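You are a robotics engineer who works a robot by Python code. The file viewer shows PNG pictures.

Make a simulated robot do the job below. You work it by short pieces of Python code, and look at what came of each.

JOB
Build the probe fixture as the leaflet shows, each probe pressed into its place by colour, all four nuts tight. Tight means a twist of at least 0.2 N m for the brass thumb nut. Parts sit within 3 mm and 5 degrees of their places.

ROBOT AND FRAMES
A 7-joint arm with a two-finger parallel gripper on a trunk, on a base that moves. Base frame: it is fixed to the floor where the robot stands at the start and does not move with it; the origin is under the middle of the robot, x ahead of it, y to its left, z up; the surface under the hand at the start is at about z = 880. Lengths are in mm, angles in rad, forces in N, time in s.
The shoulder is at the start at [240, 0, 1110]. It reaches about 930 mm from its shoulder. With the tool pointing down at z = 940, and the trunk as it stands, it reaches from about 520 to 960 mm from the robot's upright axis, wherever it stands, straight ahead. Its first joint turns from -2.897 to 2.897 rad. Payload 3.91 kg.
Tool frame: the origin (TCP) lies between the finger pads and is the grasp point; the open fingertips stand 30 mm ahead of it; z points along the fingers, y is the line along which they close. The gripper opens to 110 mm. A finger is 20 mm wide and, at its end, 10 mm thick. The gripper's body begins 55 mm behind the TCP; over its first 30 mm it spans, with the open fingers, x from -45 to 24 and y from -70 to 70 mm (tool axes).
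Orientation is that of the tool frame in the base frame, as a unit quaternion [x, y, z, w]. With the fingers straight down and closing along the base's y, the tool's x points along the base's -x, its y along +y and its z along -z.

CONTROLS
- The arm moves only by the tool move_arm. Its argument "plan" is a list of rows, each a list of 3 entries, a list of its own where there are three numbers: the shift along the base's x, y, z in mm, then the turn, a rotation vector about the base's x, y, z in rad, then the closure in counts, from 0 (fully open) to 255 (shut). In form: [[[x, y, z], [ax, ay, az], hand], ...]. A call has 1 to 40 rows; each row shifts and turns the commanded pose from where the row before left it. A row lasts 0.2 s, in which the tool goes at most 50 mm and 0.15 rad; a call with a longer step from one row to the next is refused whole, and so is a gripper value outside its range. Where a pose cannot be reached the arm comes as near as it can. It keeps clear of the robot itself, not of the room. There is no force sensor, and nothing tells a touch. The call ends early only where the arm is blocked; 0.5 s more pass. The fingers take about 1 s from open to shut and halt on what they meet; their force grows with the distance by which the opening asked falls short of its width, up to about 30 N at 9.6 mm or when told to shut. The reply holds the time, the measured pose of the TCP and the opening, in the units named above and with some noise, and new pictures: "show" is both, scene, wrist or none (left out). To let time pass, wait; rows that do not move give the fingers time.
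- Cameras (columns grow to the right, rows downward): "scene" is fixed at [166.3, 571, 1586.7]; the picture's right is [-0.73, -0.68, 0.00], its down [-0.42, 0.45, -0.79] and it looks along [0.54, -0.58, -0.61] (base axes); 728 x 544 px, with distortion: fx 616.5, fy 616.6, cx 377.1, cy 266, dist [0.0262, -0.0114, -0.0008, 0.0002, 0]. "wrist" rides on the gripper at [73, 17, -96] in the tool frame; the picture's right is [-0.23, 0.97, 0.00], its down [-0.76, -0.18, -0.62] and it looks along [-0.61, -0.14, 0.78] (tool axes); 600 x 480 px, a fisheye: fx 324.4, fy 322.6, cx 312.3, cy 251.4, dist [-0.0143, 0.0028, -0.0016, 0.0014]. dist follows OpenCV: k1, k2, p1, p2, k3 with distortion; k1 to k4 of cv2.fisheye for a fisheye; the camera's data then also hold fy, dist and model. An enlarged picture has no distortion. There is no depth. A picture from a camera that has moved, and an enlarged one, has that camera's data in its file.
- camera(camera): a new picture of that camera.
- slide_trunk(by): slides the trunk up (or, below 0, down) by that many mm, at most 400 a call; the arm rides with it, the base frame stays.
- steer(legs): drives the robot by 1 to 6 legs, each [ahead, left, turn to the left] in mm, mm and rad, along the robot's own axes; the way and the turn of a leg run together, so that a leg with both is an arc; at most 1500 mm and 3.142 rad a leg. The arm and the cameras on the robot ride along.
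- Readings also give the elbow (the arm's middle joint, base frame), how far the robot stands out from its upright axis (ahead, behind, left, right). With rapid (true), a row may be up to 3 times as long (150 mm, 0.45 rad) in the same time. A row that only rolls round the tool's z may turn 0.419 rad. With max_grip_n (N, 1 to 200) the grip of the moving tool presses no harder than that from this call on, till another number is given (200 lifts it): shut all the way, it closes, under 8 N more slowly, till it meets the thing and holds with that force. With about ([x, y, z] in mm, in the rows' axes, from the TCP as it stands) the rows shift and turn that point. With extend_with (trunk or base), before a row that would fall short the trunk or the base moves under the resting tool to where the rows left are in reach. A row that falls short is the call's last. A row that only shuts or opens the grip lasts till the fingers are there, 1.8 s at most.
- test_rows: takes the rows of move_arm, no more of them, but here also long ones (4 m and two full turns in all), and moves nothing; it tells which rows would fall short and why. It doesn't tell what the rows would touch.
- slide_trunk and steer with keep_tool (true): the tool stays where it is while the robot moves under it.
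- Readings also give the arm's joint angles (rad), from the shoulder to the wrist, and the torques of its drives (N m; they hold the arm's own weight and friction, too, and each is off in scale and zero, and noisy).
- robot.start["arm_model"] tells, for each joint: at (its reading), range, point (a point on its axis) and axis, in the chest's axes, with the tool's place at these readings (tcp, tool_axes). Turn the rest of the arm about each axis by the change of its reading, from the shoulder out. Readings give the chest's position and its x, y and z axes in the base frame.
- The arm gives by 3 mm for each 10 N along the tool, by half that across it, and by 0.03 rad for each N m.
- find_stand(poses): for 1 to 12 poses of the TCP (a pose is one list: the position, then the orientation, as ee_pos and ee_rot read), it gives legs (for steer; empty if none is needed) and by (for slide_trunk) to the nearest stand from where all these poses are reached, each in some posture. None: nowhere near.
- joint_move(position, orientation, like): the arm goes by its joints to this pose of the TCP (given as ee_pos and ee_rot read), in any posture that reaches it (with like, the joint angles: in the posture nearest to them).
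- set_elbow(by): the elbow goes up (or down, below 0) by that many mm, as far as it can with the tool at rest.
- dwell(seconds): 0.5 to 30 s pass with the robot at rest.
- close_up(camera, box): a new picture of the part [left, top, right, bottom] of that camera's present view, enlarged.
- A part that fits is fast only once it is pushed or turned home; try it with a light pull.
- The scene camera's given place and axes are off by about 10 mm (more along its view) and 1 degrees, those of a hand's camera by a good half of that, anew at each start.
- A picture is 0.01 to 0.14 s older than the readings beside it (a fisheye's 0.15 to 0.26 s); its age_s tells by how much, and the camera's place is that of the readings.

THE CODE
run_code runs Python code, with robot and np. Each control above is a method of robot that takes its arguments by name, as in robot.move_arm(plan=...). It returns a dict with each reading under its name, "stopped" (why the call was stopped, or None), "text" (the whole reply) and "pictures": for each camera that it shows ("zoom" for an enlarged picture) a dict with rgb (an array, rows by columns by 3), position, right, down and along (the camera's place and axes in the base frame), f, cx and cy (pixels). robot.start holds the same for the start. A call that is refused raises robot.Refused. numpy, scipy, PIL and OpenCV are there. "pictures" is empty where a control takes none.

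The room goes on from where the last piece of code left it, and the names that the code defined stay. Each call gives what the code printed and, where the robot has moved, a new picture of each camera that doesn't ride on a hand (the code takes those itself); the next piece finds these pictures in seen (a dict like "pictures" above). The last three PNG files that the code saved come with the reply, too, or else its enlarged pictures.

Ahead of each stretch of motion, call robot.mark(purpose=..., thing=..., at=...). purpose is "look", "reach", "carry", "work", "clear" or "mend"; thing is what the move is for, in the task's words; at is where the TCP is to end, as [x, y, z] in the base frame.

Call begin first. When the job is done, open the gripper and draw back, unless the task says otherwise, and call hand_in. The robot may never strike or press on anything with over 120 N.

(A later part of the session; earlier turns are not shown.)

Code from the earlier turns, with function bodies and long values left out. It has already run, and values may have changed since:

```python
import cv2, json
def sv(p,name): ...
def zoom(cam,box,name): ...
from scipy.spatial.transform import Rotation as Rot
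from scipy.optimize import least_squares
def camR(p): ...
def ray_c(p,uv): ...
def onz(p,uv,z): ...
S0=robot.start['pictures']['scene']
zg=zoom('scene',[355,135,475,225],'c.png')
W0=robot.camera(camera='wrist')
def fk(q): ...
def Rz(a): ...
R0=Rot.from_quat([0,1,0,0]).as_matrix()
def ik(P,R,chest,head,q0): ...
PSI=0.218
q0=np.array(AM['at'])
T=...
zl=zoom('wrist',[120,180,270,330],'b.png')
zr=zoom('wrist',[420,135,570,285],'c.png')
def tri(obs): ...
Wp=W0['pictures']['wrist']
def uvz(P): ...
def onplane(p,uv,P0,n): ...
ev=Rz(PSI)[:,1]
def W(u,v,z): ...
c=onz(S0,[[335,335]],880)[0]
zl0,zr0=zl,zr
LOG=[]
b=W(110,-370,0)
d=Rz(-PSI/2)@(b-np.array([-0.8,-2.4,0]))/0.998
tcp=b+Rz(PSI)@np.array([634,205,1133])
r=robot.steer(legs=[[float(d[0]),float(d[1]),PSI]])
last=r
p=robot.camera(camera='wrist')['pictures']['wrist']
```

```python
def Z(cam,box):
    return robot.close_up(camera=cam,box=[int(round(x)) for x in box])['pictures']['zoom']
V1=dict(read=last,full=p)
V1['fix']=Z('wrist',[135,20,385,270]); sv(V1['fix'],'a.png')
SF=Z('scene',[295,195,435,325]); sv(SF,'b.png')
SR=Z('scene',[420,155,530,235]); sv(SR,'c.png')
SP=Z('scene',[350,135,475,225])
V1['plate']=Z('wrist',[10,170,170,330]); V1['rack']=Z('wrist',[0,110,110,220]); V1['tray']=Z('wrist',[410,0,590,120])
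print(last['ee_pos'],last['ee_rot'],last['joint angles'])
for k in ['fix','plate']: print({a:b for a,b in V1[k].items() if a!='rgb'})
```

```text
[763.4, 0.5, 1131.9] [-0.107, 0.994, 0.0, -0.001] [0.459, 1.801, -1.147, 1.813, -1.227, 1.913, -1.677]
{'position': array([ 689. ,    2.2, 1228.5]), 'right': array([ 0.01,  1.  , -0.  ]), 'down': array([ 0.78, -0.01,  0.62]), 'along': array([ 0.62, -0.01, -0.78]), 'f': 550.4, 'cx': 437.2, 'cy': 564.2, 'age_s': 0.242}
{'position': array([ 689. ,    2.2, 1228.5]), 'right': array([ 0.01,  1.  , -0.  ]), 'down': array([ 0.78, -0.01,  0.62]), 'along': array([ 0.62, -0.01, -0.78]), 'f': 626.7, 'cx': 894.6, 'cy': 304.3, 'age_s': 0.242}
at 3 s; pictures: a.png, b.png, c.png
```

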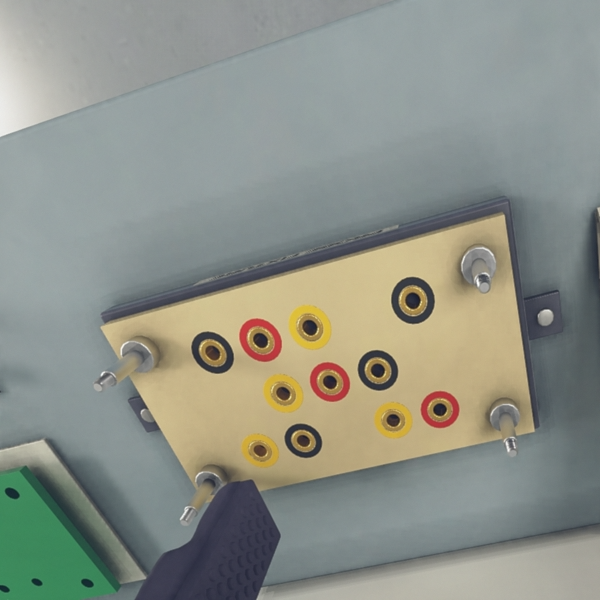

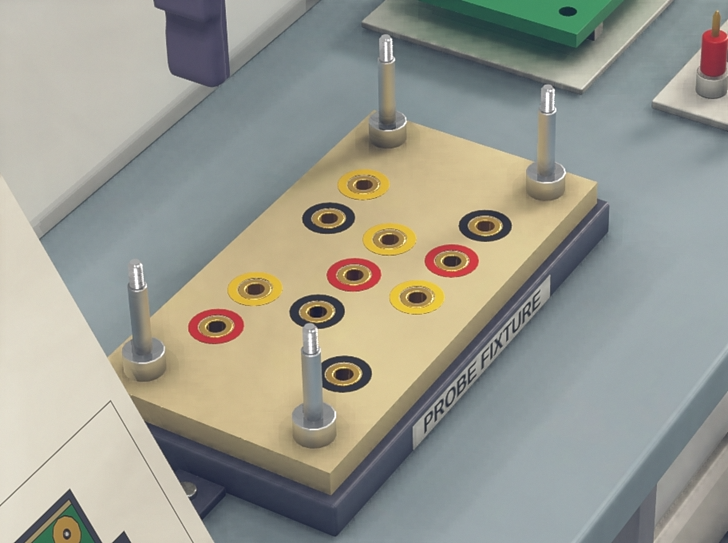

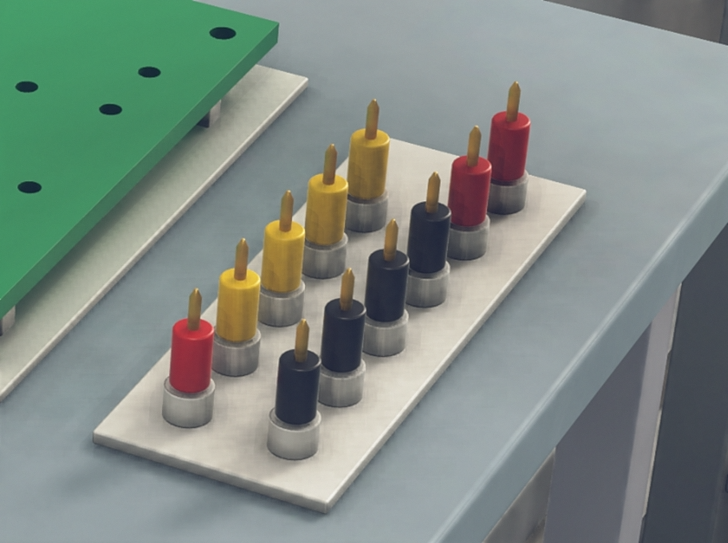

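```python
from scipy.ndimage import map_coordinates, gaussian_filter
def proj(p,X,Rc=None,o=None):
    Rc=camR(p) if Rc is None else Rc; o=np.array(p['position'],float) if o is None else o
    c=(np.atleast_2d(X)-o)@Rc
    if p.get('model')=='fisheye':
        r=np.hypot(c[:,0],c[:,1]); th=np.arctan2(r,c[:,2]); k=p['dist']; td=th*(1+k[0]*th**2+k[1]*th**4+k[2]*th**6+k[3]*th**8)
        return np.c_[p['f']*td*c[:,0]/r+p['cx'],p['fy']*td*c[:,1]/r+p['cy']]
    if 'dist' in p:
        K=np.array([[p['f'],0,p['cx']],[0,p['fy'],p['cy']],[0,0,1]])
        return cv2.projectPoints(c,np.zeros(3),np.zeros(3),K,np.array(p['dist'],float))[0].reshape(-1,2)
    return np.c_[p['f']*c[:,0]/c[:,2]+p['cx'],p['f']*c[:,1]/c[:,2]+p['cy']]
def samp(p,uv,sig=0.6):
    key='_g%s'%sig
    if key not in p: p[key]=np.stack([gaussian_filter(p['rgb'][...,i].astype(np.float32),sig) for i in range(3)],-1)
    return np.stack([map_coordinates(p[key][...,i],[uv[:,1],uv[:,0]],order=1,mode='constant',cval=np.nan) for i in range(3)],-1)
def circ(p,C,r0,dr,Rc=None,o=None,fixr=False,it=3,ang=None,minf=0.45):
    """fit a horizontal circle's edge near radius r0; returns centre, radius, inlier share, rms"""
    C=np.array(C,float).copy(); an=np.linspace(0,2*np.pi,120,endpoint=False) if ang is None else ang; r=r0
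    for k in range(it):
        rs=np.linspace(r-dr,r+dr,61); D=np.c_[np.cos(an),np.sin(an),0*an]
        X=C+D[:,None,:]*rs[None,:,None]
        I=samp(p,proj(p,X.reshape(-1,3),Rc,o)).reshape(len(an),len(rs),3)
        G=np.linalg.norm(np.gradient(I,axis=1),axis=2); ok=~np.isnan(G).any(1); G=np.nan_to_num(G)
        G=gaussian_filter(G,(0,1.5)); j=G.argmax(1); gm=G.max(1); ok&=(j>1)&(j<59)
        if ok.sum()<12: return None
        ok&=gm>0.35*np.percentile(gm[ok],70)
        w=np.clip(G-0.6*gm[:,None],0,None)*(np.abs(np.arange(61)[None]-j[:,None])<10); rr=(w*rs).sum(1)/(w.sum(1)+1e-9)
        P=(C+D*rr[:,None])[ok][:,:2]
        f=lambda x:np.linalg.norm(P-x[:2],axis=1)-(r0 if fixr else x[2])
        s=least_squares(f,np.r_[C[:2],r],loss='cauchy',f_scale=0.12)
        C[:2]=s.x[:2]; r=r0 if fixr else s.x[2]; inl=np.abs(s.fun)<0.3; dr=max(0.9,dr*0.6)
    if inl.sum()<minf*len(an): return None
    return C,r,inl.sum()/len(an),float(np.sqrt(np.mean(s.fun[inl]**2)))
HN=['Y1','K1','Y2','K2','R1','R2','Y3','K3','K4','R3','Y4']
px_s=[[363,184],[328,218],[389,239],[485,225],[353,274],[451,260],[416,297],[316,311],[343,373],[215,326],[254,288]]
px_w=[[260,450],[303,440],[283,393],[212,352],[329,382],[260,340],[310,326],[377,370],[412,299],[440,409],[393,419]]
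for n,a,b in zip(HN,px_s,px_w):
    X,e=tri([(SF,a),(V1['fix'],b)])
    ca=circ(SF,onz(SF,[a],912)[0],11,2); cb=circ(V1['fix'],onz(V1['fix'],[b],912)[0],11,2)
    print(n,uvz(X),e,uvz(ca[0]),np.array(ca[1:]),uvz(cb[0]),np.array(cb[1:]))
```

```text
Y1 [ 799.03 -293.46  912.69] [3.86, 3.86] [ 795.45 -294.68  912.  ] [12.06  0.75  0.14] [ 803.31 -292.6   912.  ] [11.6   0.91  0.14]
K1 [ 799.61 -264.89  911.27] [3.59, 3.59] [ 795.33 -264.75  912.  ] [11.91  0.98  0.14] [ 803.27 -263.69  912.  ] [11.5   1.    0.09]
Y2 [ 768.97 -266.07  909.83] [4.0, 4.0] [ 763.61 -264.68  912.  ] [12.11  0.93  0.15] [ 772.2  -263.67  912.  ] [11.6   0.92  0.12]
K2 [ 737.78 -296.89  908.86] [4.35, 4.35] [ 732.12 -295.39  912.  ] [11.94  0.97  0.13] [ 741.15 -293.1   912.  ] [11.51  0.97  0.08]
R1 [ 769.5  -237.18  909.07] [3.64, 3.64] [ 763.47 -234.67  912.  ] [11.96  0.93  0.13] [ 772.1  -234.71  912.  ] [11.55  0.99  0.07]
R2 [ 738.09 -267.37  908.48] [4.12, 4.12] [ 731.95 -265.11  912.  ] [11.97  0.96  0.15] [ 741.07 -263.96  912.  ] [11.54  0.98  0.08]
Y3 [ 737.71 -237.03  908.43] [3.82, 3.82] [ 731.8  -234.64  912.  ] [12.09  0.86  0.14] [ 741.05 -234.73  912.  ] [11.61  0.98  0.11]
K3 [ 769.62 -207.64  908.44] [3.38, 3.38] [ 763.31 -204.52  912.  ] [11.88  0.88  0.11] [ 772.   -205.53  912.  ] [11.51  1.    0.07]
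K4 [ 737.8  -178.32  907.65] [3.35, 3.35] [ 731.58 -174.44  912.  ] [11.96  0.77  0.11] [ 740.77 -176.46  912.  ] [11.54  1.    0.07]
R3 [ 800.79 -177.08  908.97] [3.19, 3.19] [ 794.72 -174.11  912.  ] [11.93  0.99  0.13] [ 803.04 -176.2   912.  ] [11.54  1.    0.08]
Y4 [ 800.04 -206.31  910.24] [3.07, 3.07] [ 794.9  -204.15  912.  ] [12.08  0.89  0.13] [ 803.19 -205.31  912.  ] [11.58  0.89  0.12]
at 3 s; pictures: none, as the robot has not moved
```

```python
from scipy.interpolate import PchipInterpolator
def cnt(w): return int(round(np.clip(255*(1-w/110.),0,255)))
ST=dict(P=np.array(last['ee_pos'],float),R=Rot.from_quat(last['ee_rot']).as_matrix(),g=0)
# nominal mount from the start picture
Rm=R0.T@camR(Wp); tm=R0.T@(np.array(Wp['position'])-np.array(robot.start['ee_pos']))
print(Rm,tm)
def Ry(y): return Rz(PSI+y)@R0
def mkrows(pts,Rend=None,g=None,vmax=45,acc=16,wmax=0.13,rad=25,gspan=(0,1),rspan=(0,1),dyaw=None,nmin=1):
    """smooth rows through way points (corners rounded)"""
    pts=[ST['P']]+[np.array(x,float) for x in pts]; path=[pts[0]]
    for i in range(1,len(pts)-1):
        a,b,c=pts[i-1],pts[i],pts[i+1]; la=np.linalg.norm(b-a); lc=np.linalg.norm(c-b); rr=rad[i-1] if hasattr(rad,'__len__') else rad
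        s=b+(a-b)/la*min(rr,la/2); e=b+(c-b)/lc*min(rr,lc/2)
        for t in np.linspace(0,1,12): path.append((1-t)**2*s+2*t*(1-t)*b+t*t*e)
    path.append(pts[-1]); path=np.array(path); sl=np.r_[0,np.cumsum(np.linalg.norm(np.diff(path,axis=0),axis=1))]; L=sl[-1]
    if dyaw is not None: rv=np.array([0,0,dyaw])
    else: rv=np.zeros(3) if Rend is None else Rot.from_matrix(Rend@ST['R'].T).as_rotvec()
    n=nmin
    while True:
        k=np.arange(n); v=np.minimum(np.minimum((k+0.6)*acc,(n-k-0.4)*acc),vmax)
        fr=np.r_[0,np.cumsum(v)]/v.sum(); tt=np.arange(n+1)/n
        rf=np.clip((fr-rspan[0])/(rspan[1]-rspan[0]),0,1)
        if v.sum()>=L and np.diff(rf).max()*np.linalg.norm(rv)<=wmax: break
        n+=1
    Q=np.stack([np.interp(fr*L,sl,path[:,i]) for i in range(3)],1) if L>1e-9 else np.repeat(path[:1],n+1,0)
    g1=ST['g'] if g is None else g; gf=np.clip((tt-gspan[0])/(gspan[1]-gspan[0]),0,1)
    return [[(Q[i+1]-Q[i]).tolist(),(rv*(rf[i+1]-rf[i])).tolist(),int(g1 if gf[i+1]>0 else ST['g'])] for i in range(n)]
def run(rows,**kw):
    global last
    r=robot.move_arm(plan=rows,**kw)
    for s,w,g in rows:
        ST['P']=ST['P']+np.array(s); ST['R']=Rot.from_rotvec(w).as_matrix()@ST['R']; ST['g']=g
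    last=r; e=np.array(r['ee_pos'])-ST['P']; er=Rot.from_matrix(Rot.from_quat(r['ee_rot']).as_matrix()@ST['R'].T).as_rotvec()
    LOG.append(dict(P=ST['P'].copy(),R=ST['R'].copy(),r={k:v for k,v in r.items() if k!='pictures'}))
    print('t',r['clock'],'uvz',uvz(r['ee_pos']),'err',uvz(e),'rot mrad',uvz(er)*1000,'w',r['gripper_width'],'q',r['joint angles'],'tq',r['joint torques'],'STOP '+str(r['stopped']) if r['stopped'] else '')
    return r
robot.mark(purpose='reach',thing='red probe',at=W(712,-488,945).tolist())
r=run(mkrows([W(745,-255,1035)],Ry(0),g=cnt(60)))
print(r['text'])
def view():
    p=robot.camera(camera='wrist')['pictures']['wrist']; return dict(read=last,full=p,cmdP=ST['P'].copy(),cmdR=ST['R'].copy())
V2=view(); sv(V2['full'],'a.png')
```

```text
[[-0.23 -0.76 -0.61]
 [ 0.97 -0.18 -0.14]
 [ 0.   -0.62  0.78]] [ 70.8  18.7 -94.6]
t 5.0 uvz [ 744.64 -254.68 1036.9 ] err [-0.36  0.32  1.9 ] rot mrad [ 0.22  1.99 -1.55] w 59.8 q [0.77, 1.737, -1.304, 2.061, -1.297, 1.724, -1.81] tq [-0.77, 14.49, 9.03, -2.47, 0.06, 0.03, 0.06] 
clock: 5.0
ee_pos: [782.1, -87.6, 1036.9]
ee_rot: [-0.108, 0.994, 0.0, -0.001]
gripper_width: 59.8
joint angles: [0.77, 1.737, -1.304, 2.061, -1.297, 1.724, -1.81]
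joint torques: [-0.77, 14.49, 9.03, -2.47, 0.06, 0.03, 0.06]
elbow: [739.8, -441.9, 1178.6]
joints allow a turn about the tool's z of: [4.887, -1.222]
trunk travel left (down, up): [-625.0, 57.0]
robot x, y, heading: [189.3, -334.3, 0.218]
stands out: [679.0, 340.0, 340.0, 340.0]
chest position: [324.1, -304.7, 1109.0]
chest axes: [[0.9771, 0.213, 0.0], [-0.213, 0.9771, 0.0], [0.0, 0.0, 1.0]]
at 5 s; pictures: scene, a.png
```

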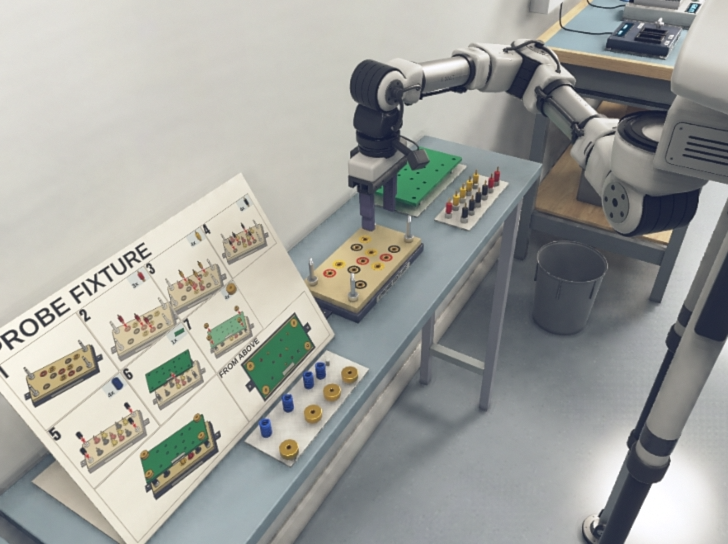

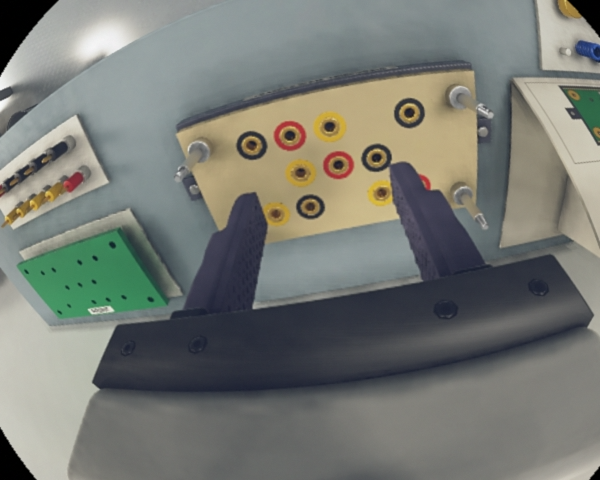

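```python
V2['fix']=Z('wrist',[220,40,440,260]); sv(V2['fix'],'a.png')
V2['all']=Z('wrist',[160,0,520,300])
V2['fl']=Z('wrist',[165,180,305,320]); V2['fr']=Z('wrist',[370,150,510,290]); sv(V2['fl'],'b.png'); sv(V2['fr'],'c.png')
V2['plate']=Z('wrist',[10,180,190,340]); V2['rack']=Z('wrist',[0,110,120,230])
V2['postR']=Z('wrist',[155,120,245,210]); V2['postL']=Z('wrist',[410,60,600,250])
V2['scene']=Z('scene',[325,140,445,240])
for v in (V1,V2):
    p=v['full']; Rt=camR(p)@Rm.T; print(p['position']-Rt@np.array([73,17,-96]),v['read']['ee_pos'],v.get('cmdP'),Rot.from_matrix(Rt).as_quat().round(4).tolist(),v['read']['ee_rot'], np.array(v['read']['chest position'])+np.array(v['read']['chest axes']).T@fk(v['read']['joint angles'])[0])
```

```text
[ 763.89    1.15 1132.46] [763.4, 0.5, 1131.9] None [-0.1068, 0.9943, 0.0003, -0.0003] [-0.107, 0.994, 0.0, -0.001] [ 764.4    -0.16 1131.96]
[ 782.77  -89.08 1036.  ] [782.1, -87.6, 1036.9] [ 782.52  -87.84 1035.  ] [-0.1073, 0.9942, 0.0007, 0.0007] [-0.108, 0.994, 0.0, -0.001] [ 782.06  -87.5  1036.72]
at 5 s; pictures: a.png, b.png, c.png
```

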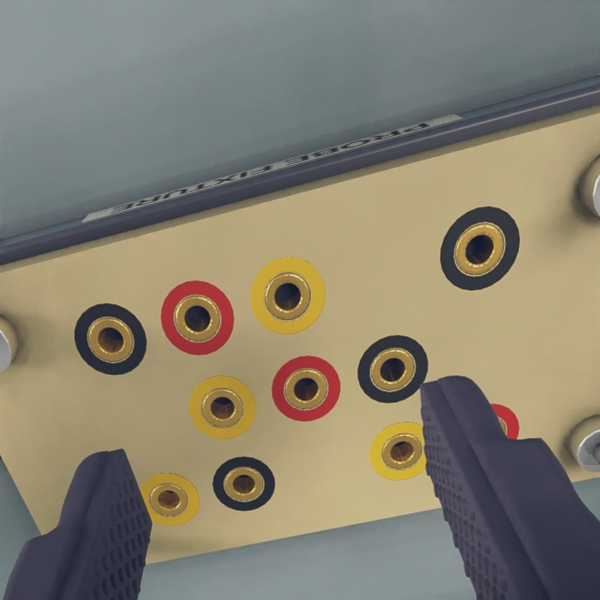

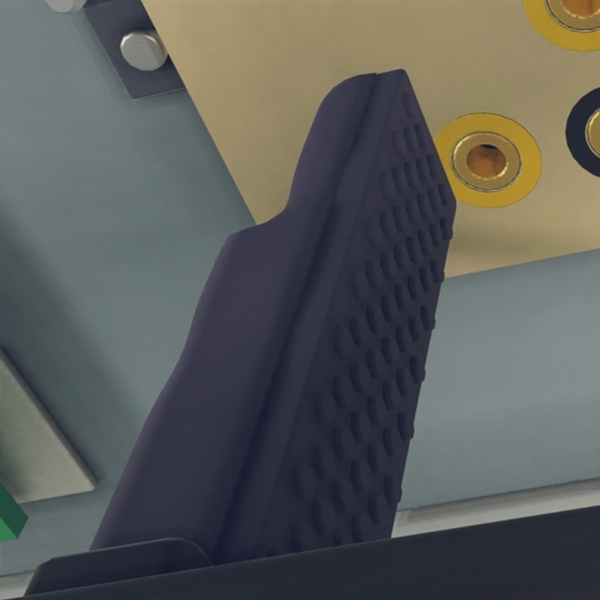

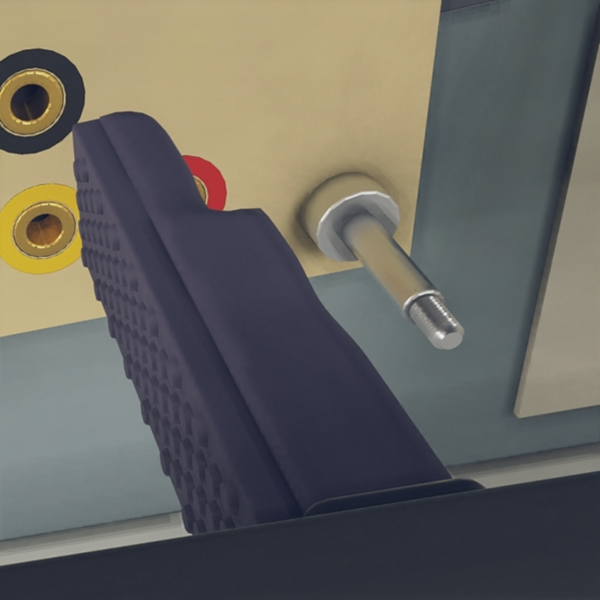

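```python
# work in bench coordinates (u,v,z) from here on
RW=Rz(PSI)
def unit(x): x=np.array(x,float); return x/np.linalg.norm(x,axis=-1,keepdims=True)
def ringobs(p,guess,Rc=None,o=None,r0=11.7):
    out={}
    for n,C in guess.items():
        c=circ(p,C,r0,2,Rc,o,minf=0.6)
        if c is not None and abs(c[1]-r0)<0.8: out[n]=ray_c(p,proj(p,c[0],Rc,o))[0]
    return out
g1={n:onz(V1['fix'],[b],912)[0] for n,b in zip(HN,px_w)}
V1['obs']=ringobs(V1['fix'],g1)
px2={'K2':(110,339),'R2':(197,317),'Y3':(288,295),'K4':(480,248),'Y2':(222,407),'R1':(306,388),'K3':(392,369),'K1':(243,483),'Y1':(168,498),'Y4':(402,451)}
V2['obs']=ringobs(V2['fix'],{n:onz(V2['fix'],[b],909)[0] for n,b in px2.items()})
SOBS=ringobs(SF,{n:onz(SF,[a],912)[0] for n,a in zip(HN,px_s)})
print(len(V1['obs']),len(V2['obs']),len(SOBS))
GRID={'Y1':(1,-2),'K1':(1,-1),'Y2':(0,-1),'K2':(-1,-2),'R1':(0,0),'R2':(-1,-1),'Y3':(-1,0),'K3':(0,1),'K4':(-1,2),'R3':(1,2),'Y4':(1,1)}
FING=[(zl0,(384,123),1,-1,109.9),(zl0,(437,232),-1,-1,109.9),(zr0,(72,188),1,1,109.9),(zr0,(69,288),-1,1,109.9),
      (V2['fl'],(404,69),1,-1,59.8),(V2['fl'],(456,207),-1,-1,59.8),(V2['fr'],(73,123),1,1,59.8)]
def ff(x):
    R=Rm@Rot.from_rotvec(x[:3]).as_matrix(); t=np.array([73,17,-96])+x[3:6]; res=[]
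    for p,uv,sx,sy,w in FING:
        X=np.array([sx*x[6],sy*(w/2+x[7]),30]); res+=list(np.cross(R@ray_c(p,uv)[0],X-t))
    return np.r_[res,x[:3]/0.01*0.2]
s=least_squares(ff,[0,0,0,0,0,0,10,0]); print(s.x[:3]*1000,s.x[3:],s.fun)
# pose of each camera against an ideal grid
def pnp(obs,pts,R,o):
    names=[n for n in obs if n in pts]
    def f(x):
        Rc=Rot.from_rotvec(x[:3]).as_matrix()@R; return np.concatenate([np.cross(Rc@obs[n],pts[n]-(o+x[3:])) for n in names])
    s=least_squares(f,np.zeros(6)); return Rot.from_rotvec(s.x[:3]).as_matrix()@R,o+s.x[3:],np.sqrt(np.mean(s.fun**2))
for du in (31.5,32,32.5):
  pts={n:W(768+du*a,-235+30*b,908) for n,(a,b) in GRID.items()}
  for nm,ob,p in [('V1',V1['obs'],V1['fix']),('V2',V2['obs'],V2['fix']),('S',SOBS,SF)]:
    R,o,e=pnp(ob,pts,camR(p),np.array(p['position'])); print(du,nm,uvz(o-p['position']),uvz(Rot.from_matrix(R@camR(p).T).as_rotvec())*1000,round(e,3))
```

```text
11 10 11
[ 5.77 -4.75  6.71] [-2.32 -6.45 -6.05  9.68  1.08] [ 0.2   0.04  0.11 -0.09 -0.03 -0.07  0.04  0.09 -0.01  0.05 -0.11  0.07  0.03 -0.12 -0.02 -0.13  0.19 -0.02 -0.09 -0.06 -0.03  0.12 -0.1   0.13]
31.5 V1 [ 1.4  10.8   2.33] [-25.24  20.31 -10.51] 0.11
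31.5 V2 [ 1.41 10.51  8.9 ] [-11.56  27.41  -7.97] 0.078
31.5 S [ 9.62 -2.86 -7.92] [ 0.83 -1.71 -4.76] 0.052
32 V1 [-7.32  4.38  4.12] [-5.56 -2.59 -4.46] 0.039
32 V2 [-5.5   8.64  6.69] [-4.53 -0.97 -5.33] 0.02
32 S [-5.5  -4.72  4.1 ] [10.9  -8.14  2.39] 0.046
32.5 V1 [-16.45  -1.56   4.9 ] [ 12.04 -26.98   1.47] 0.093
32.5 V2 [-12.     7.01   4.37] [  1.55 -27.91  -2.94] 0.092
32.5 S [-20.73  -7.01  15.69] [ 20.82 -14.68   9.52] 0.045
at 5 s; pictures: none, as the robot has not moved
```

```python
TM0=np.array([73,17,-96.])
def toolread(v):
    p=v['full']; Rt=camR(p)@Rm.T; a=np.array(p['position'])-Rt@TM0; r=v['read']
    R2=Rot.from_quat(r['ee_rot']).as_matrix()
    Rt=Rot.from_rotvec(0.5*Rot.from_matrix(R2@Rt.T).as_rotvec()).as_matrix()@Rt
    return 0.5*(a+np.array(r['ee_pos'])),Rt
VIEWS=[V1,V2]
CAL={}
def fixpts(f): 
    c=W(f[0],f[1],f[2]); R=Rz(PSI+f[3]); return {n:c+R@np.array([32*a,30*b,0]) for n,(a,b) in GRID.items()}
def BA(verbose=True):
    nv=len(VIEWS); TR=[toolread(v) for v in VIEWS]; RS=camR(SF); oS=np.array(SF['position'])
    def un(x):
        return (Rm@Rot.from_rotvec(x[:3]).as_matrix(),TM0+x[3:6],Rot.from_rotvec(x[6:9]).as_matrix()@RS,oS+x[9:12],x[12:16],x[16:18],x[18:].reshape(nv,6))
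    def f(x):
        R,t,Rs,os,fx,fg,dv=un(x); pts=fixpts(fx); res=[x[:3]/0.01,x[3:6]/6,x[6:9]/0.017,x[9:12]/12]
        for p,uv,sx,sy,w in FING:
            X=np.array([sx*fg[0],sy*(w/2+fg[1]),30]); res.append(np.cross(R@ray_c(p,uv)[0],X-t)/0.15)
        for n,d in SOBS.items(): res.append(np.cross(Rs@d,pts[n]-os)/0.08)
        for v,(P,Rt),e in zip(VIEWS,TR,dv):
            Rt=Rot.from_rotvec(e[:3]).as_matrix()@Rt; P=P+e[3:]; res+=[e[:3]/0.0013,e[3:]/0.55]
            if v['obs']:
                D=np.array(list(v['obs'].values())); X=np.array([pts[n] for n in v['obs']])
                res.append(np.cross(D@(Rt@R).T,X-(P+Rt@t)).ravel()/0.05)
        return np.concatenate(res)
    s=least_squares(f,np.r_[np.zeros(12),768,-235,908,0,9.7,1,np.zeros(6*nv)],x_scale='jac',loss='soft_l1',f_scale=2)
    R,t,Rs,os,fx,fg,dv=un(s.x); CAL.update(R=R,t=t,Rs=Rs,os=os,fx=fx,fg=fg,pts=fixpts(fx))
    for v,(P,Rt),e in zip(VIEWS,TR,dv): v['P']=P+e[3:]; v['Rt']=Rot.from_rotvec(e[:3]).as_matrix()@Rt
    sd=np.sqrt(np.diag(np.linalg.inv(s.jac.T@s.jac)))
    if verbose:
        print('mount',s.x[:3]*1000,t,'sd',sd[:3]*1000,sd[3:6],'\nscene',s.x[6:9]*1000,s.x[9:12],'\nfix',fx[:3],fx[3]*1000,'sd',sd[12:15],sd[15]*1000,'fg',fg,'rms',np.sqrt(np.mean(s.fun**2)))
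        for e in dv: print('   view',uvz(e[:3])*1000,uvz(e[3:]))
BA()
def wc(v): return v['Rt']@CAL['R'],v['P']+v['Rt']@CAL['t']
def sc(): return CAL['Rs'],CAL['os']
def tri2(obs):
    A=np.zeros((3,3)); b=np.zeros(3); L=[]
    for p,uv,(R,o) in obs:
        d=R@ray_c(p,uv)[0]; M=np.eye(3)-np.outer(d,d); A+=M; b+=M@o; L.append((M,o))
    X=np.linalg.solve(A,b); return uvz(X),[round(float(np.linalg.norm(M@(X-o))),2) for M,o in L]
def oz(p,uv,cam,z):
    R,o=cam; d=ray_c(p,uv)@R.T; return (o+d*((z-o[2])/d[:,2])[:,None])@RW
sv(V2['rack'],'a.png'); sv(V2['plate'],'b.png'); sv(V2['scene'],'c.png')
```

```text
mount [-3.54 -9.83  6.64] [  71.61   11.65 -101.2 ] sd [1.43 1.79 1.18] [0.43 0.29 0.7 ] 
scene [12.31 -5.73 -3.7 ] [  9.13 -12.1    3.84] 
fix [ 775.25 -247.07  907.88] -6.060163959830036 sd [0.6  0.93 0.89] 1.7584676357724858 fg [9.7  1.03] rms 0.7286697736078247
   view [-0.96  0.11  0.45] [-0.38 -1.52 -0.81]
   view [ 0.65 -0.31 -0.56] [0.39 1.65 0.8 ]
at 5 s; pictures: a.png, b.png, c.png
```

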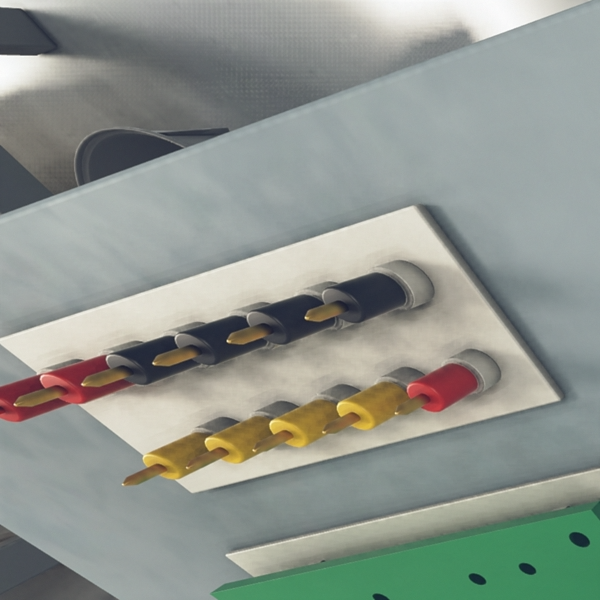

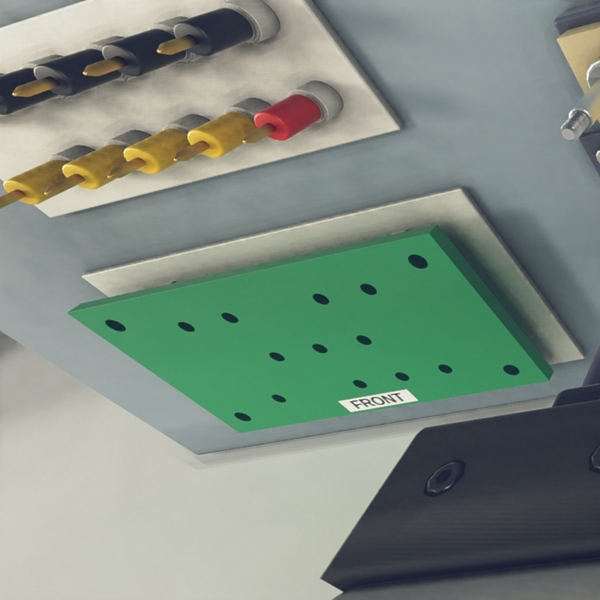

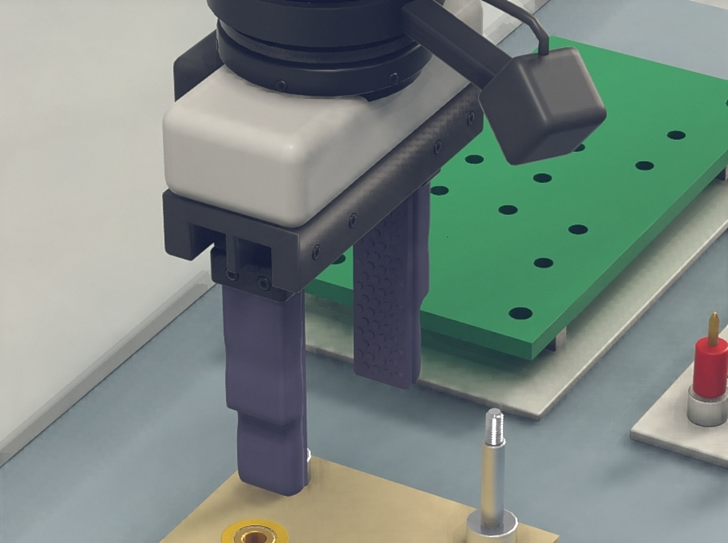

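```python
tipS={'r1':(195,289),'y1':(242,239),'y2':(287,191),'y3':(332,145),'y4':(374,100),'k1':(304,320),'k2':(349,268),'k3':(392,219),'k4':(434,173),'r2':(475,126),'r3':(515,82)}
tipW={'r1':(395,414),'y1':(323,432),'y2':(252,451),'y3':(186,468),'y4':(122,485),'k1':(305,319),'k2':(227,341),'k3':(153,362),'k4':(81,383),'r2':(15,403)}
for n in tipW: print(n,*tri2([(SR,tipS[n],sc()),(V2['rack'],tipW[n],wc(V2))]))
print('posts')
for a,b in [((386,37),(187,519)),((547,88),(99,386)),((136,264),(512,451)),((311,327),(485,285))]:
    print(*tri2([(SF,a,sc()),(V1['fix'],b,wc(V1))]))
sv(SP,'a.png')
print('rack corners',tri2([(SR,(94,436),sc()),(V2['rack'],(558,402),wc(V2))]),tri2([(SR,(327,505),sc()),(V2['rack'],(415,206),wc(V2))]))
print('body top/bottom',tri2([(SR,(193,326),sc()),(V2['rack'],(425,398),wc(V2))]),tri2([(SR,(299,357),sc()),(V2['rack'],(341,307),wc(V2))]))
for a,b in [((93,330),(551,380)),((370,413),(431,233)),((150,317),(511,370)),((357,378),(418,261))]:
    print('plate',*tri2([(zg,a,sc()),(V2['plate'],b,wc(V2))]))
```

```text
r1 [ 716.99 -492.42  928.23] [0.22, 0.22]
y1 [ 716.27 -524.9   929.12] [0.03, 0.03]
y2 [ 716.19 -559.13  929.21] [0.26, 0.26]
y3 [ 716.08 -594.37  928.28] [0.11, 0.11]
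y4 [ 715.94 -628.32  928.4 ] [0.12, 0.12]
k1 [ 680.98 -493.13  927.55] [0.11, 0.11]
k2 [ 680.36 -525.31  928.89] [0.06, 0.06]
k3 [ 679.85 -557.6   929.71] [0.17, 0.17]
k4 [ 679.52 -591.19  929.7 ] [0.07, 0.07]
r2 [ 679.47 -625.42  929.5 ] [0.36, 0.36]
posts
[ 812.37 -339.04  968.09] [0.11, 0.11]
[ 732.35 -343.97  963.32] [0.08, 0.08]
[ 817.02 -149.29  962.56] [0.09, 0.09]
[ 732.88 -148.28  963.62] [0.31, 0.31]
rack corners (array([ 741.05, -476.52,  875.44]), [0.18, 0.18]) (array([ 659.39, -469.97,  880.4 ]), [0.09, 0.09])
body top/bottom (array([ 716.75, -491.37,  915.12]), [0.29, 0.29]) (array([ 681.13, -491.91,  914.81]), [0.01, 0.01])
plate [ 891.14 -467.71  909.22] [0.15, 0.15]
plate [ 782.65 -471.14  905.74] [0.54, 0.54]
plate [ 879.78 -488.5   906.95] [0.02, 0.02]
plate [ 795.5  -486.84  907.57] [0.11, 0.11]
at 5 s; pictures: a.png
```

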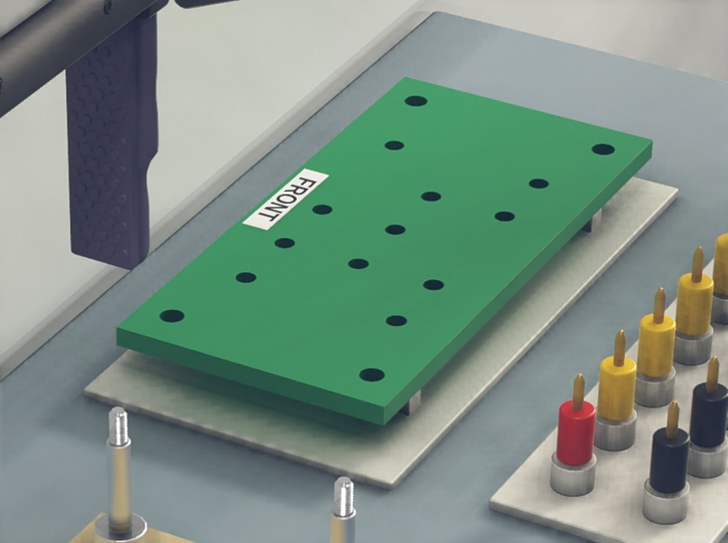

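```python
for z in (903,907,911):
    c=oz(SP,[(117,328),(385,406),(652,140),(406,77)],sc(),z); h=oz(SP,[(171,315.5),(372,375),(603,149),(416,101)],sc(),z)
    print(z,c[:,:2].ravel(),[np.linalg.norm(c[i]-c[(i+1)%4]).round(1) for i in range(4)],[np.linalg.norm(h[i]-h[(i+1)%4]).round(1) for i in range(4)])
print(oz(SP,[(245,277),(285,243),(322,209),(394,145),(358,263),(395,229),(431,196),(396,320),(433,285),(505,216),(539,183)],sc(),907))
def hz(p,uv,cam,u,v):
    "height at which a ray passes the vertical through (u,v), and its side miss"
    R,o=cam; d=(ray_c(p,uv)@R.T)@RW; o=uvz(o); out=[]
    for di in d:
        t=((np.array([u,v])-o[:2])@di[:2])/(di[:2]@di[:2]); X=o+t*di; out.append([X[2],np.cross(unit(di[:2]),X[:2]-[u,v])])
    return np.array(out)
z1=Z('scene',[432,190,472,225]); sv(z1,'a.png'); print(z1['f'])
z2=Z('scene',[332,268,382,308]); sv(z2,'b.png')
```

```text
903 [ 896.44 -476.44  784.64 -476.72  783.81 -706.99  895.35 -708.1 ] [np.float64(111.8), np.float64(230.3), np.float64(111.5), np.float64(231.7)] [np.float64(85.0), np.float64(197.4), np.float64(84.2), np.float64(197.1)]
907 [ 892.92 -470.71  781.78 -471.    780.95 -699.92  891.84 -701.02] [np.float64(111.1), np.float64(228.9), np.float64(110.9), np.float64(230.3)] [np.float64(84.5), np.float64(196.2), np.float64(83.7), np.float64(195.9)]
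911 [ 889.41 -464.99  778.91 -465.27  778.09 -692.85  888.33 -693.95] [np.float64(110.5), np.float64(227.6), np.float64(110.2), np.float64(229.0)] [np.float64(84.0), np.float64(195.1), np.float64(83.2), np.float64(194.8)]
[[ 869.91 -526.21  907.  ]
 [ 869.15 -556.12  907.  ]
 [ 869.39 -586.37  907.  ]
 [ 869.03 -646.28  907.  ]
 [ 837.67 -556.2   907.  ]
 [ 837.43 -586.16  907.  ]
 [ 837.17 -616.12  907.  ]
 [ 805.79 -525.88  907.  ]
 [ 805.43 -555.32  907.  ]
 [ 805.02 -615.82  907.  ]
 [ 804.96 -645.98  907.  ]]
9560.1
at 5 s; pictures: a.png, b.png
```

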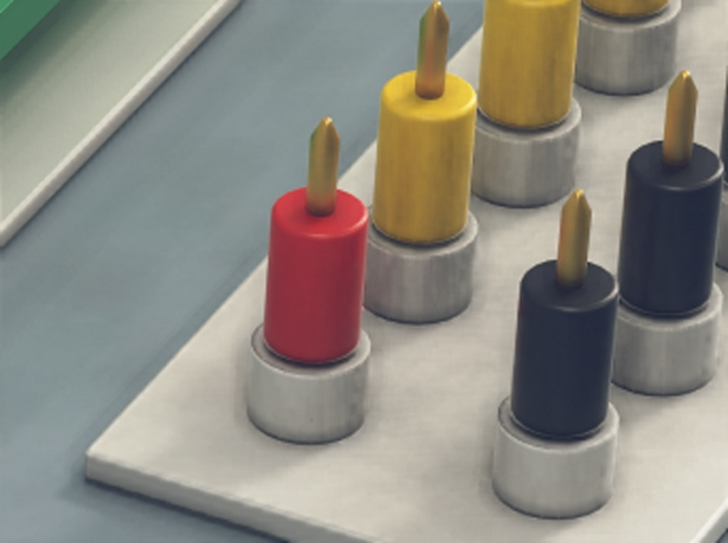

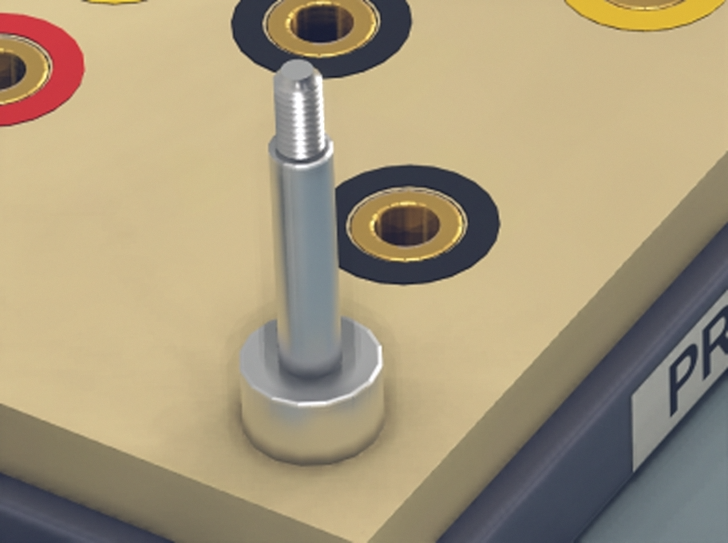

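```python
r=run(mkrows([W(720,-470,1030),W(717,-492,972)],g=cnt(24),rad=45))
V3=view(); sv(V3['full'],'a.png')
V3['near']=Z('wrist',[250,110,390,250]); sv(V3['near'],'b.png')
V3['scene']=Z('scene',[420,150,510,230]); sv(V3['scene'],'c.png')
```

```text
t 7.3 uvz [ 716.98 -491.91  974.2 ] err [-0.02  0.09  2.2 ] rot mrad [ 0.22  1.99 -1.55] w 23.7 q [1.419, 1.646, -1.417, 2.189, -1.421, 1.651, -2.361] tq [-0.13, 13.93, 8.9, -1.13, 0.04, -0.09, 0.04]
at 7 s; pictures: scene, a.png, b.png, c.png
```

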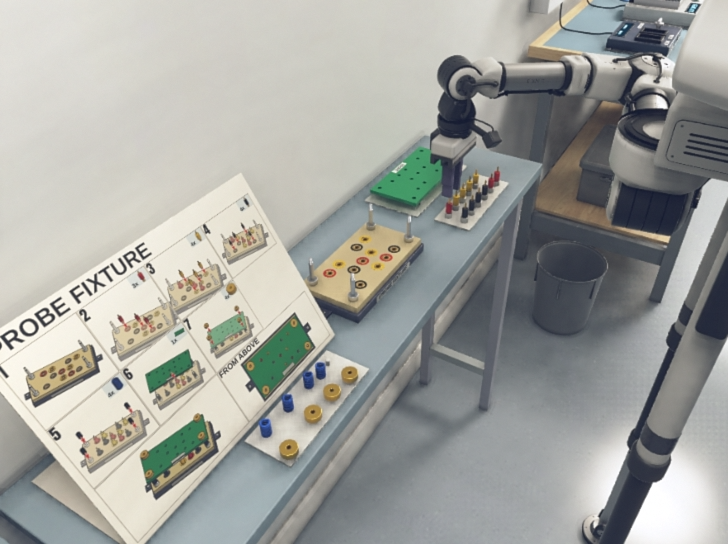

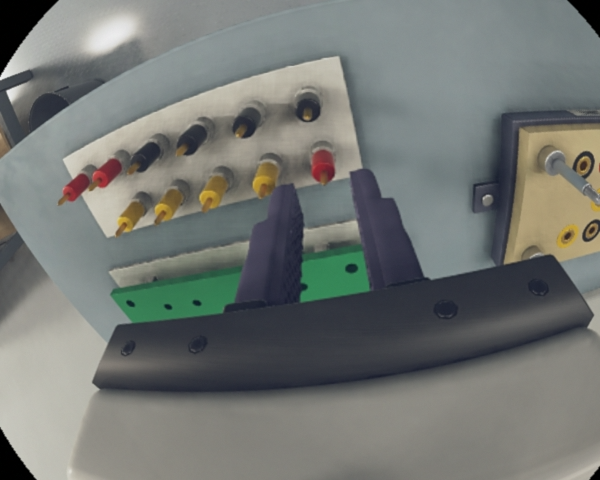

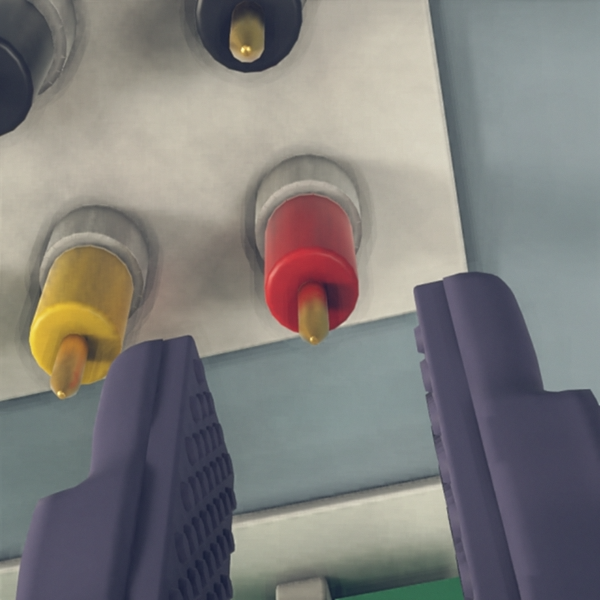

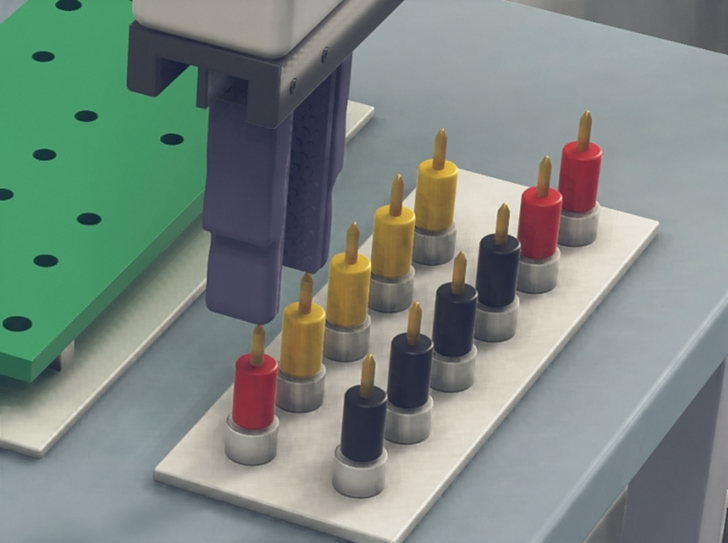

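```python
V3['rack']=Z('wrist',[50,90,270,250]); sv(V3['rack'],'a.png')
V3['fix']=Z('wrist',[470,105,600,275]); sv(V3['fix'],'b.png')
V3['plate']=Z('wrist',[100,210,380,330]); sv(V3['plate'],'c.png')
for v in (V1,V2,V3):
    p=v['full']; Rt=camR(p)@Rm.T; print(uvz(p['position']-Rt@np.array([73,17,-96])),uvz(v['read']['ee_pos']),uvz(v.get('cmdP',np.zeros(3))),Rot.from_matrix(Rt).as_quat().round(4).tolist(),v['read']['ee_rot'], uvz(np.array(v['read']['chest position'])+np.array(v['read']['chest axes']).T@fk(v['read']['joint angles'])[0]),v['read']['chest position'])
```

```text
[ 746.06 -164.09 1132.46] [ 745.44 -164.62 1131.9 ] [0. 0. 0.] [-0.1068, 0.9943, 0.0003, -0.0003] [-0.107, 0.994, 0.0, -0.001] [ 746.28 -165.48 1131.96] [324.8, -305.3, 1109.4]
[ 744.98 -256.27 1036.  ] [ 744.64 -254.68 1036.9 ] [ 745. -255. 1035.] [-0.1073, 0.9942, 0.0007, 0.0007] [-0.108, 0.994, 0.0, -0.001] [ 744.63 -254.57 1036.72] [324.1, -304.7, 1109.0]
[ 718.83 -491.18  973.9 ] [ 716.98 -491.91  974.2 ] [ 717. -492.  972.] [-0.1073, 0.9942, 0.0003, 0.0] [-0.108, 0.994, 0.0, -0.001] [ 716.92 -492.96  973.84] [323.6, -307.2, 1112.0]
at 7 s; pictures: a.png, b.png, c.png
```

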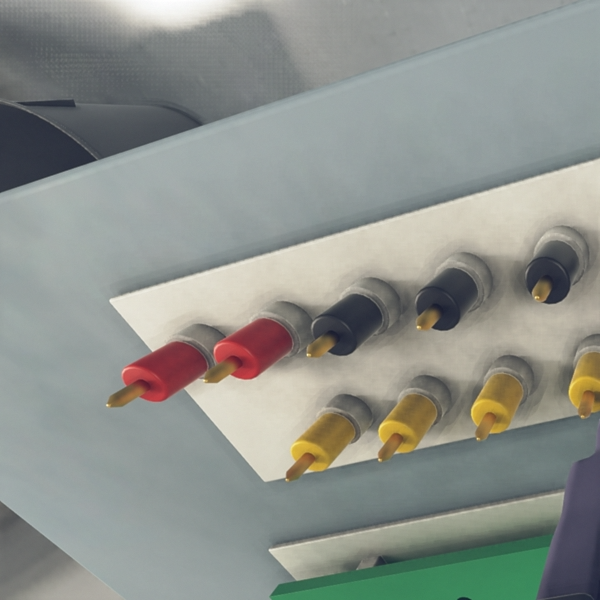

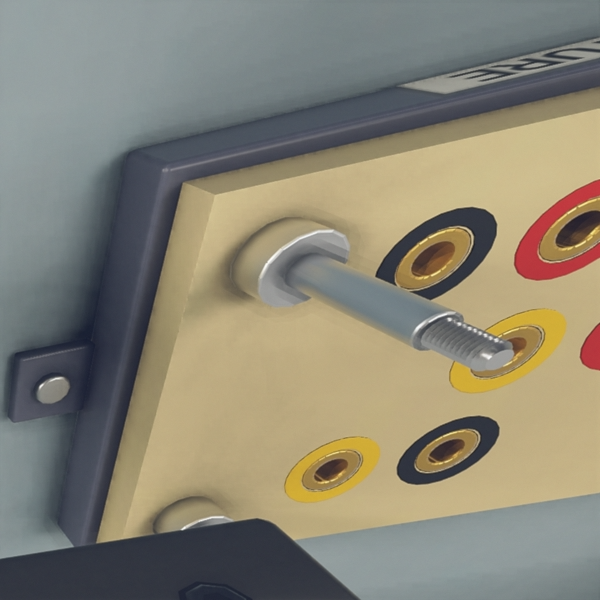

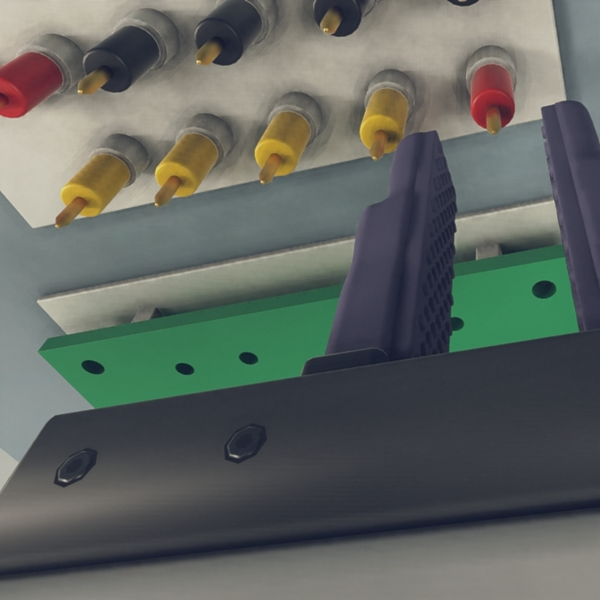

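```python
def toolread(v):
    r=v['read']; R2=Rot.from_quat(r['ee_rot']).as_matrix(); Rt=camR(v['full'])@Rm.T
    return np.array(r['ee_pos'],float),Rot.from_rotvec(0.3*Rot.from_matrix(Rt@R2.T).as_rotvec()).as_matrix()@R2
FING+=[(V3['near'],(190,336),1,-1,23.7),(V3['near'],(415,287),1,1,23.7),(V3['near'],(235,490),-1,-1,23.7)]
V3['P'],V3['Rt']=toolread(V3)
V3['obs']=ringobs(V3['fix'],{n:W(*oz(V3['fix'],[b],wc(V3),908)[0]) for n,b in {'K2':(436,257),'Y1':(333,470),'K1':(448,451)}.items()},*wc(V3),r0=12)
print(V3['obs'].keys())
VIEWS=[V1,V2,V3]
LM=[]  # (name, view or None for scene, ray, sigma mm)
def addlm(n,v,p,uv,s=0.3): LM.append((n,v,ray_c(p,uv)[0],s))
for n,uv in tipS.items(): addlm(n,None,SR,(uv[0],uv[1]+1))
for n,uv in tipW.items():
    if n in('k1','k2','k3','k4','y4'): addlm(n,V2,V2['rack'],uv,0.5)
for n,uv in {'r1':(315,342),'y1':(61,396),'k1':(246,50)}.items(): addlm(n,V3,V3['near'],uv,0.15)
for n,uv in {'r3':(107,405),'r2':(204,380),'k4':(307,353),'k3':(418,326),'k2':(536,298),'y4':(287,478),'y3':(380,460),'y2':(478,438)}.items(): addlm(n,V3,V3['rack'],uv)
def hole(n,v,p,uv,r0,z=907):
    cam=sc() if v is None else wc(v); c=circ(p,W(*oz(p,[uv],cam,z)[0]),r0,1.8,*cam)
    if c is None: print('fail',n); return
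    addlm(n,v,p,proj(p,c[0],*cam)[0],0.12); return c[1]
for n,a,b,c,r0 in [('pBL',(171,315.5),(511,370),None,4.5),('pFL',(372,375),(418,261),(543,289),4.5),('pFR',(603,149),(115,325),(92,367),4.5),('pBR',(416,101),(242,416),None,4.5),
                ('pR3',(539,183),(186,327),(184,369),3.5),('pY4',(505,216),(230,318),(248,358),3.5),('pR1',(395,229),(320,348),None,3.5),('pY1',(396,320),(368,289),None,3.5),('pK2',(245,277),(445,369),None,3.5),('pK4',(394,145),(278,398),None,3.5)]:
    print(n,hole(n,None,SP,a,r0),hole(n,V2,V2['plate'],b,r0),hole(n,V3,V3['plate'],c,r0) if c else None)
addlm('postFR',None,SF,(547,88),0.4); addlm('postFR',V1,V1['fix'],(99,386),0.4); addlm('postFR',V3,V3['fix'],(501,360),0.25)
LP={}
def fixpts(f): 
    c=W(f[0],f[1],f[2]); R=Rz(PSI+f[3]); return {n:c+f[4]*(R@np.array([32*a,30*b,0])) for n,(a,b) in GRID.items()}
def BA(verbose=True,ssc=0.05,sp=0.3):
    nv=len(VIEWS); TR=[toolread(v) for v in VIEWS]; RS=camR(SF); oS=np.array(SF['position'])
    names=sorted({l[0] for l in LM}); idx={n:i for i,n in enumerate(names)}; vi={id(v):i for i,v in enumerate(VIEWS)}
    for n in names:
        if n not in LP:
            A=np.zeros((3,3)); b=np.zeros(3)
            for m,v,d,_ in LM:
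                if m==n:
                    R,o=sc() if v is None else wc(v); d=R@d; M=np.eye(3)-np.outer(d,d); A+=M; b+=M@o
            LP[n]=np.linalg.solve(A,b)
    FR=np.array([ray_c(p,uv)[0] for p,uv,*_ in FING]); FS=np.array([f[2:] for f in FING],float)
    LI=np.array([idx[l[0]] for l in LM]); LV=np.array([nv if l[1] is None else vi[id(l[1])] for l in LM]); LD=np.array([l[2] for l in LM]); LS=np.array([l[3] for l in LM])
    RO=[(i,n,d) for i,v in enumerate(VIEWS) for n,d in v.get('obs',{}).items()]+[(nv,n,d) for n,d in SOBS.items()]
    OV=np.array([o[0] for o in RO]); ON=np.array([HN.index(o[1]) for o in RO]); OD=np.array([o[2] for o in RO])
    TP=np.array([t[0] for t in TR]); TRr=np.array([t[1] for t in TR])
    def un(x):
        return (Rm@Rot.from_rotvec(x[:3]).as_matrix(),TM0+x[3:6],Rot.from_rotvec(x[6:9]).as_matrix()@RS,oS+x[9:12],x[12:17],x[17:19],x[19:19+6*nv].reshape(nv,6),x[19+6*nv:].reshape(-1,3))
    def f(x):
        R,t,Rs,os,fx,fg,dv,lp=un(x); pts=fixpts(fx); res=[x[:3]/0.01,x[3:6]/6,x[6:9]/0.017,x[9:12]/12,[(fx[4]-1)/ssc]]
        X=np.c_[FS[:,0]*fg[0],FS[:,1]*(FS[:,2]/2+fg[1]),0*FS[:,0]+30]; res.append(np.cross(FR@R.T,X-t).ravel()/0.2)
        Rt=Rot.from_rotvec(dv[:,:3]).as_matrix()@TRr; P=TP+dv[:,3:]; res+=[dv[:,:3].ravel()/0.0013,dv[:,3:].ravel()/sp]
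        CR=np.concatenate([Rt@R,Rs[None]]); CO=np.concatenate([P+Rt@t,os[None]]); PA=np.array([pts[n] for n in HN])
        res.append(np.cross(np.einsum('nij,nj->ni',CR[OV],OD),PA[ON]-CO[OV]).ravel()/0.06)
        res.append((np.cross(np.einsum('nij,nj->ni',CR[LV],LD),lp[LI]-CO[LV])/LS[:,None]).ravel())
        return np.concatenate(res)
    s=least_squares(f,np.r_[np.zeros(12),775,-247,908,0,1,9.7,1,np.zeros(6*nv),np.concatenate([LP[n] for n in names])],x_scale='jac',loss='soft_l1',f_scale=2)
    R,t,Rs,os,fx,fg,dv,lp=un(s.x); CAL.update(R=R,t=t,Rs=Rs,os=os,fx=fx,fg=fg,pts=fixpts(fx))
    for n in names: LP[n]=lp[idx[n]]
    for v,(P,Rt),e in zip(VIEWS,TR,dv): v['P']=P+e[3:]; v['Rt']=Rot.from_rotvec(e[:3]).as_matrix()@Rt
    sd=np.sqrt(np.diag(np.linalg.inv(s.jac.T@s.jac)))
    if verbose:
        print('mount',s.x[:3]*1000,t,'sd',sd[:3]*1000,sd[3:6],'\nscene',s.x[6:9]*1000,s.x[9:12],'\nfix',fx[:3],fx[3]*1000,'scale',fx[4],sd[16],'sd',sd[12:15],sd[15]*1000,'fg',fg,'rms',np.sqrt(np.mean(s.fun**2)))
        for e in dv: print('   view',uvz(e[:3])*1000,uvz(e[3:]))
BA()
for n in LP: print(n,uvz(LP[n]))
```

```text
dict_keys(['K2', 'Y1', 'K1'])
pBL 4.5753990810504055 4.476090583695683 None
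pFL 4.61744919237452 4.54204845262576 4.559880998856645
pFR 4.551185152798917 4.494870122524205 4.510449052038139
pBR 4.546156836690029 4.4589042400723855 None
pR3 3.889049509109719 3.838678411073652 3.8439555451001572
pY4 3.8462062927719165 3.7787791392582517 3.8533457834156253
pR1 3.8889248783861703 3.790057704875245 None
pY1 3.885834717080017 3.8461799275291053 None
pK2 3.9031165558956396 3.7592942754358574 None
pK4 3.835340639232167 3.7600510344516884 None
mount [-5.7  -7.67  3.31] [  72.16   11.52 -101.18] sd [1.24 1.29 1.27] [0.33 0.21 0.52] 
scene [12.17 -4.78  0.8 ] [  4.59 -11.69   6.83] 
fix [ 775.85 -246.84  907.32] -1.2494440093013137 scale 1.0043130352861016 0.0016397770242632022 sd [0.47 0.36 0.7 ] 1.487307385378569 fg [9.87 1.1 ] rms 0.7332417302401735
   view [-1.34  0.95  0.92] [-0.14 -0.54 -0.07]
   view [ 0.49 -0.99 -0.19] [0.82 1.06 0.51]
   view [-0.21 -0.13  0.97] [-0.53 -0.01 -0.38]
k1 [ 681.97 -492.48  928.16]
k2 [ 681.9  -526.84  928.2 ]
k3 [ 681.67 -560.59  928.3 ]
k4 [ 681.55 -594.9   927.94]
pBL [ 883.32 -490.79  904.87]
pBR [ 881.56 -684.84  906.73]
pFL [ 798.46 -489.79  905.42]
pFR [ 798.15 -686.61  905.52]
pK2 [ 873.29 -529.1   904.82]
pK4 [ 871.9  -647.45  906.3 ]
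pR1 [ 840.31 -587.99  905.74]
pR3 [ 808.25 -648.42  905.54]
pY1 [ 808.52 -528.14  905.31]
pY4 [ 808.28 -618.28  905.55]
postFR [ 733.51 -344.54  962.97]
r1 [ 718.45 -492.5   928.02]
r2 [ 681.62 -628.83  928.36]
r3 [ 681.75 -663.71  927.91]
y1 [ 718.4  -526.84  927.96]
y2 [ 718.04 -560.92  927.85]
y3 [ 717.91 -595.14  927.9 ]
y4 [ 717.47 -628.75  928.3 ]
at 7 s; pictures: none, as the robot has not moved
```

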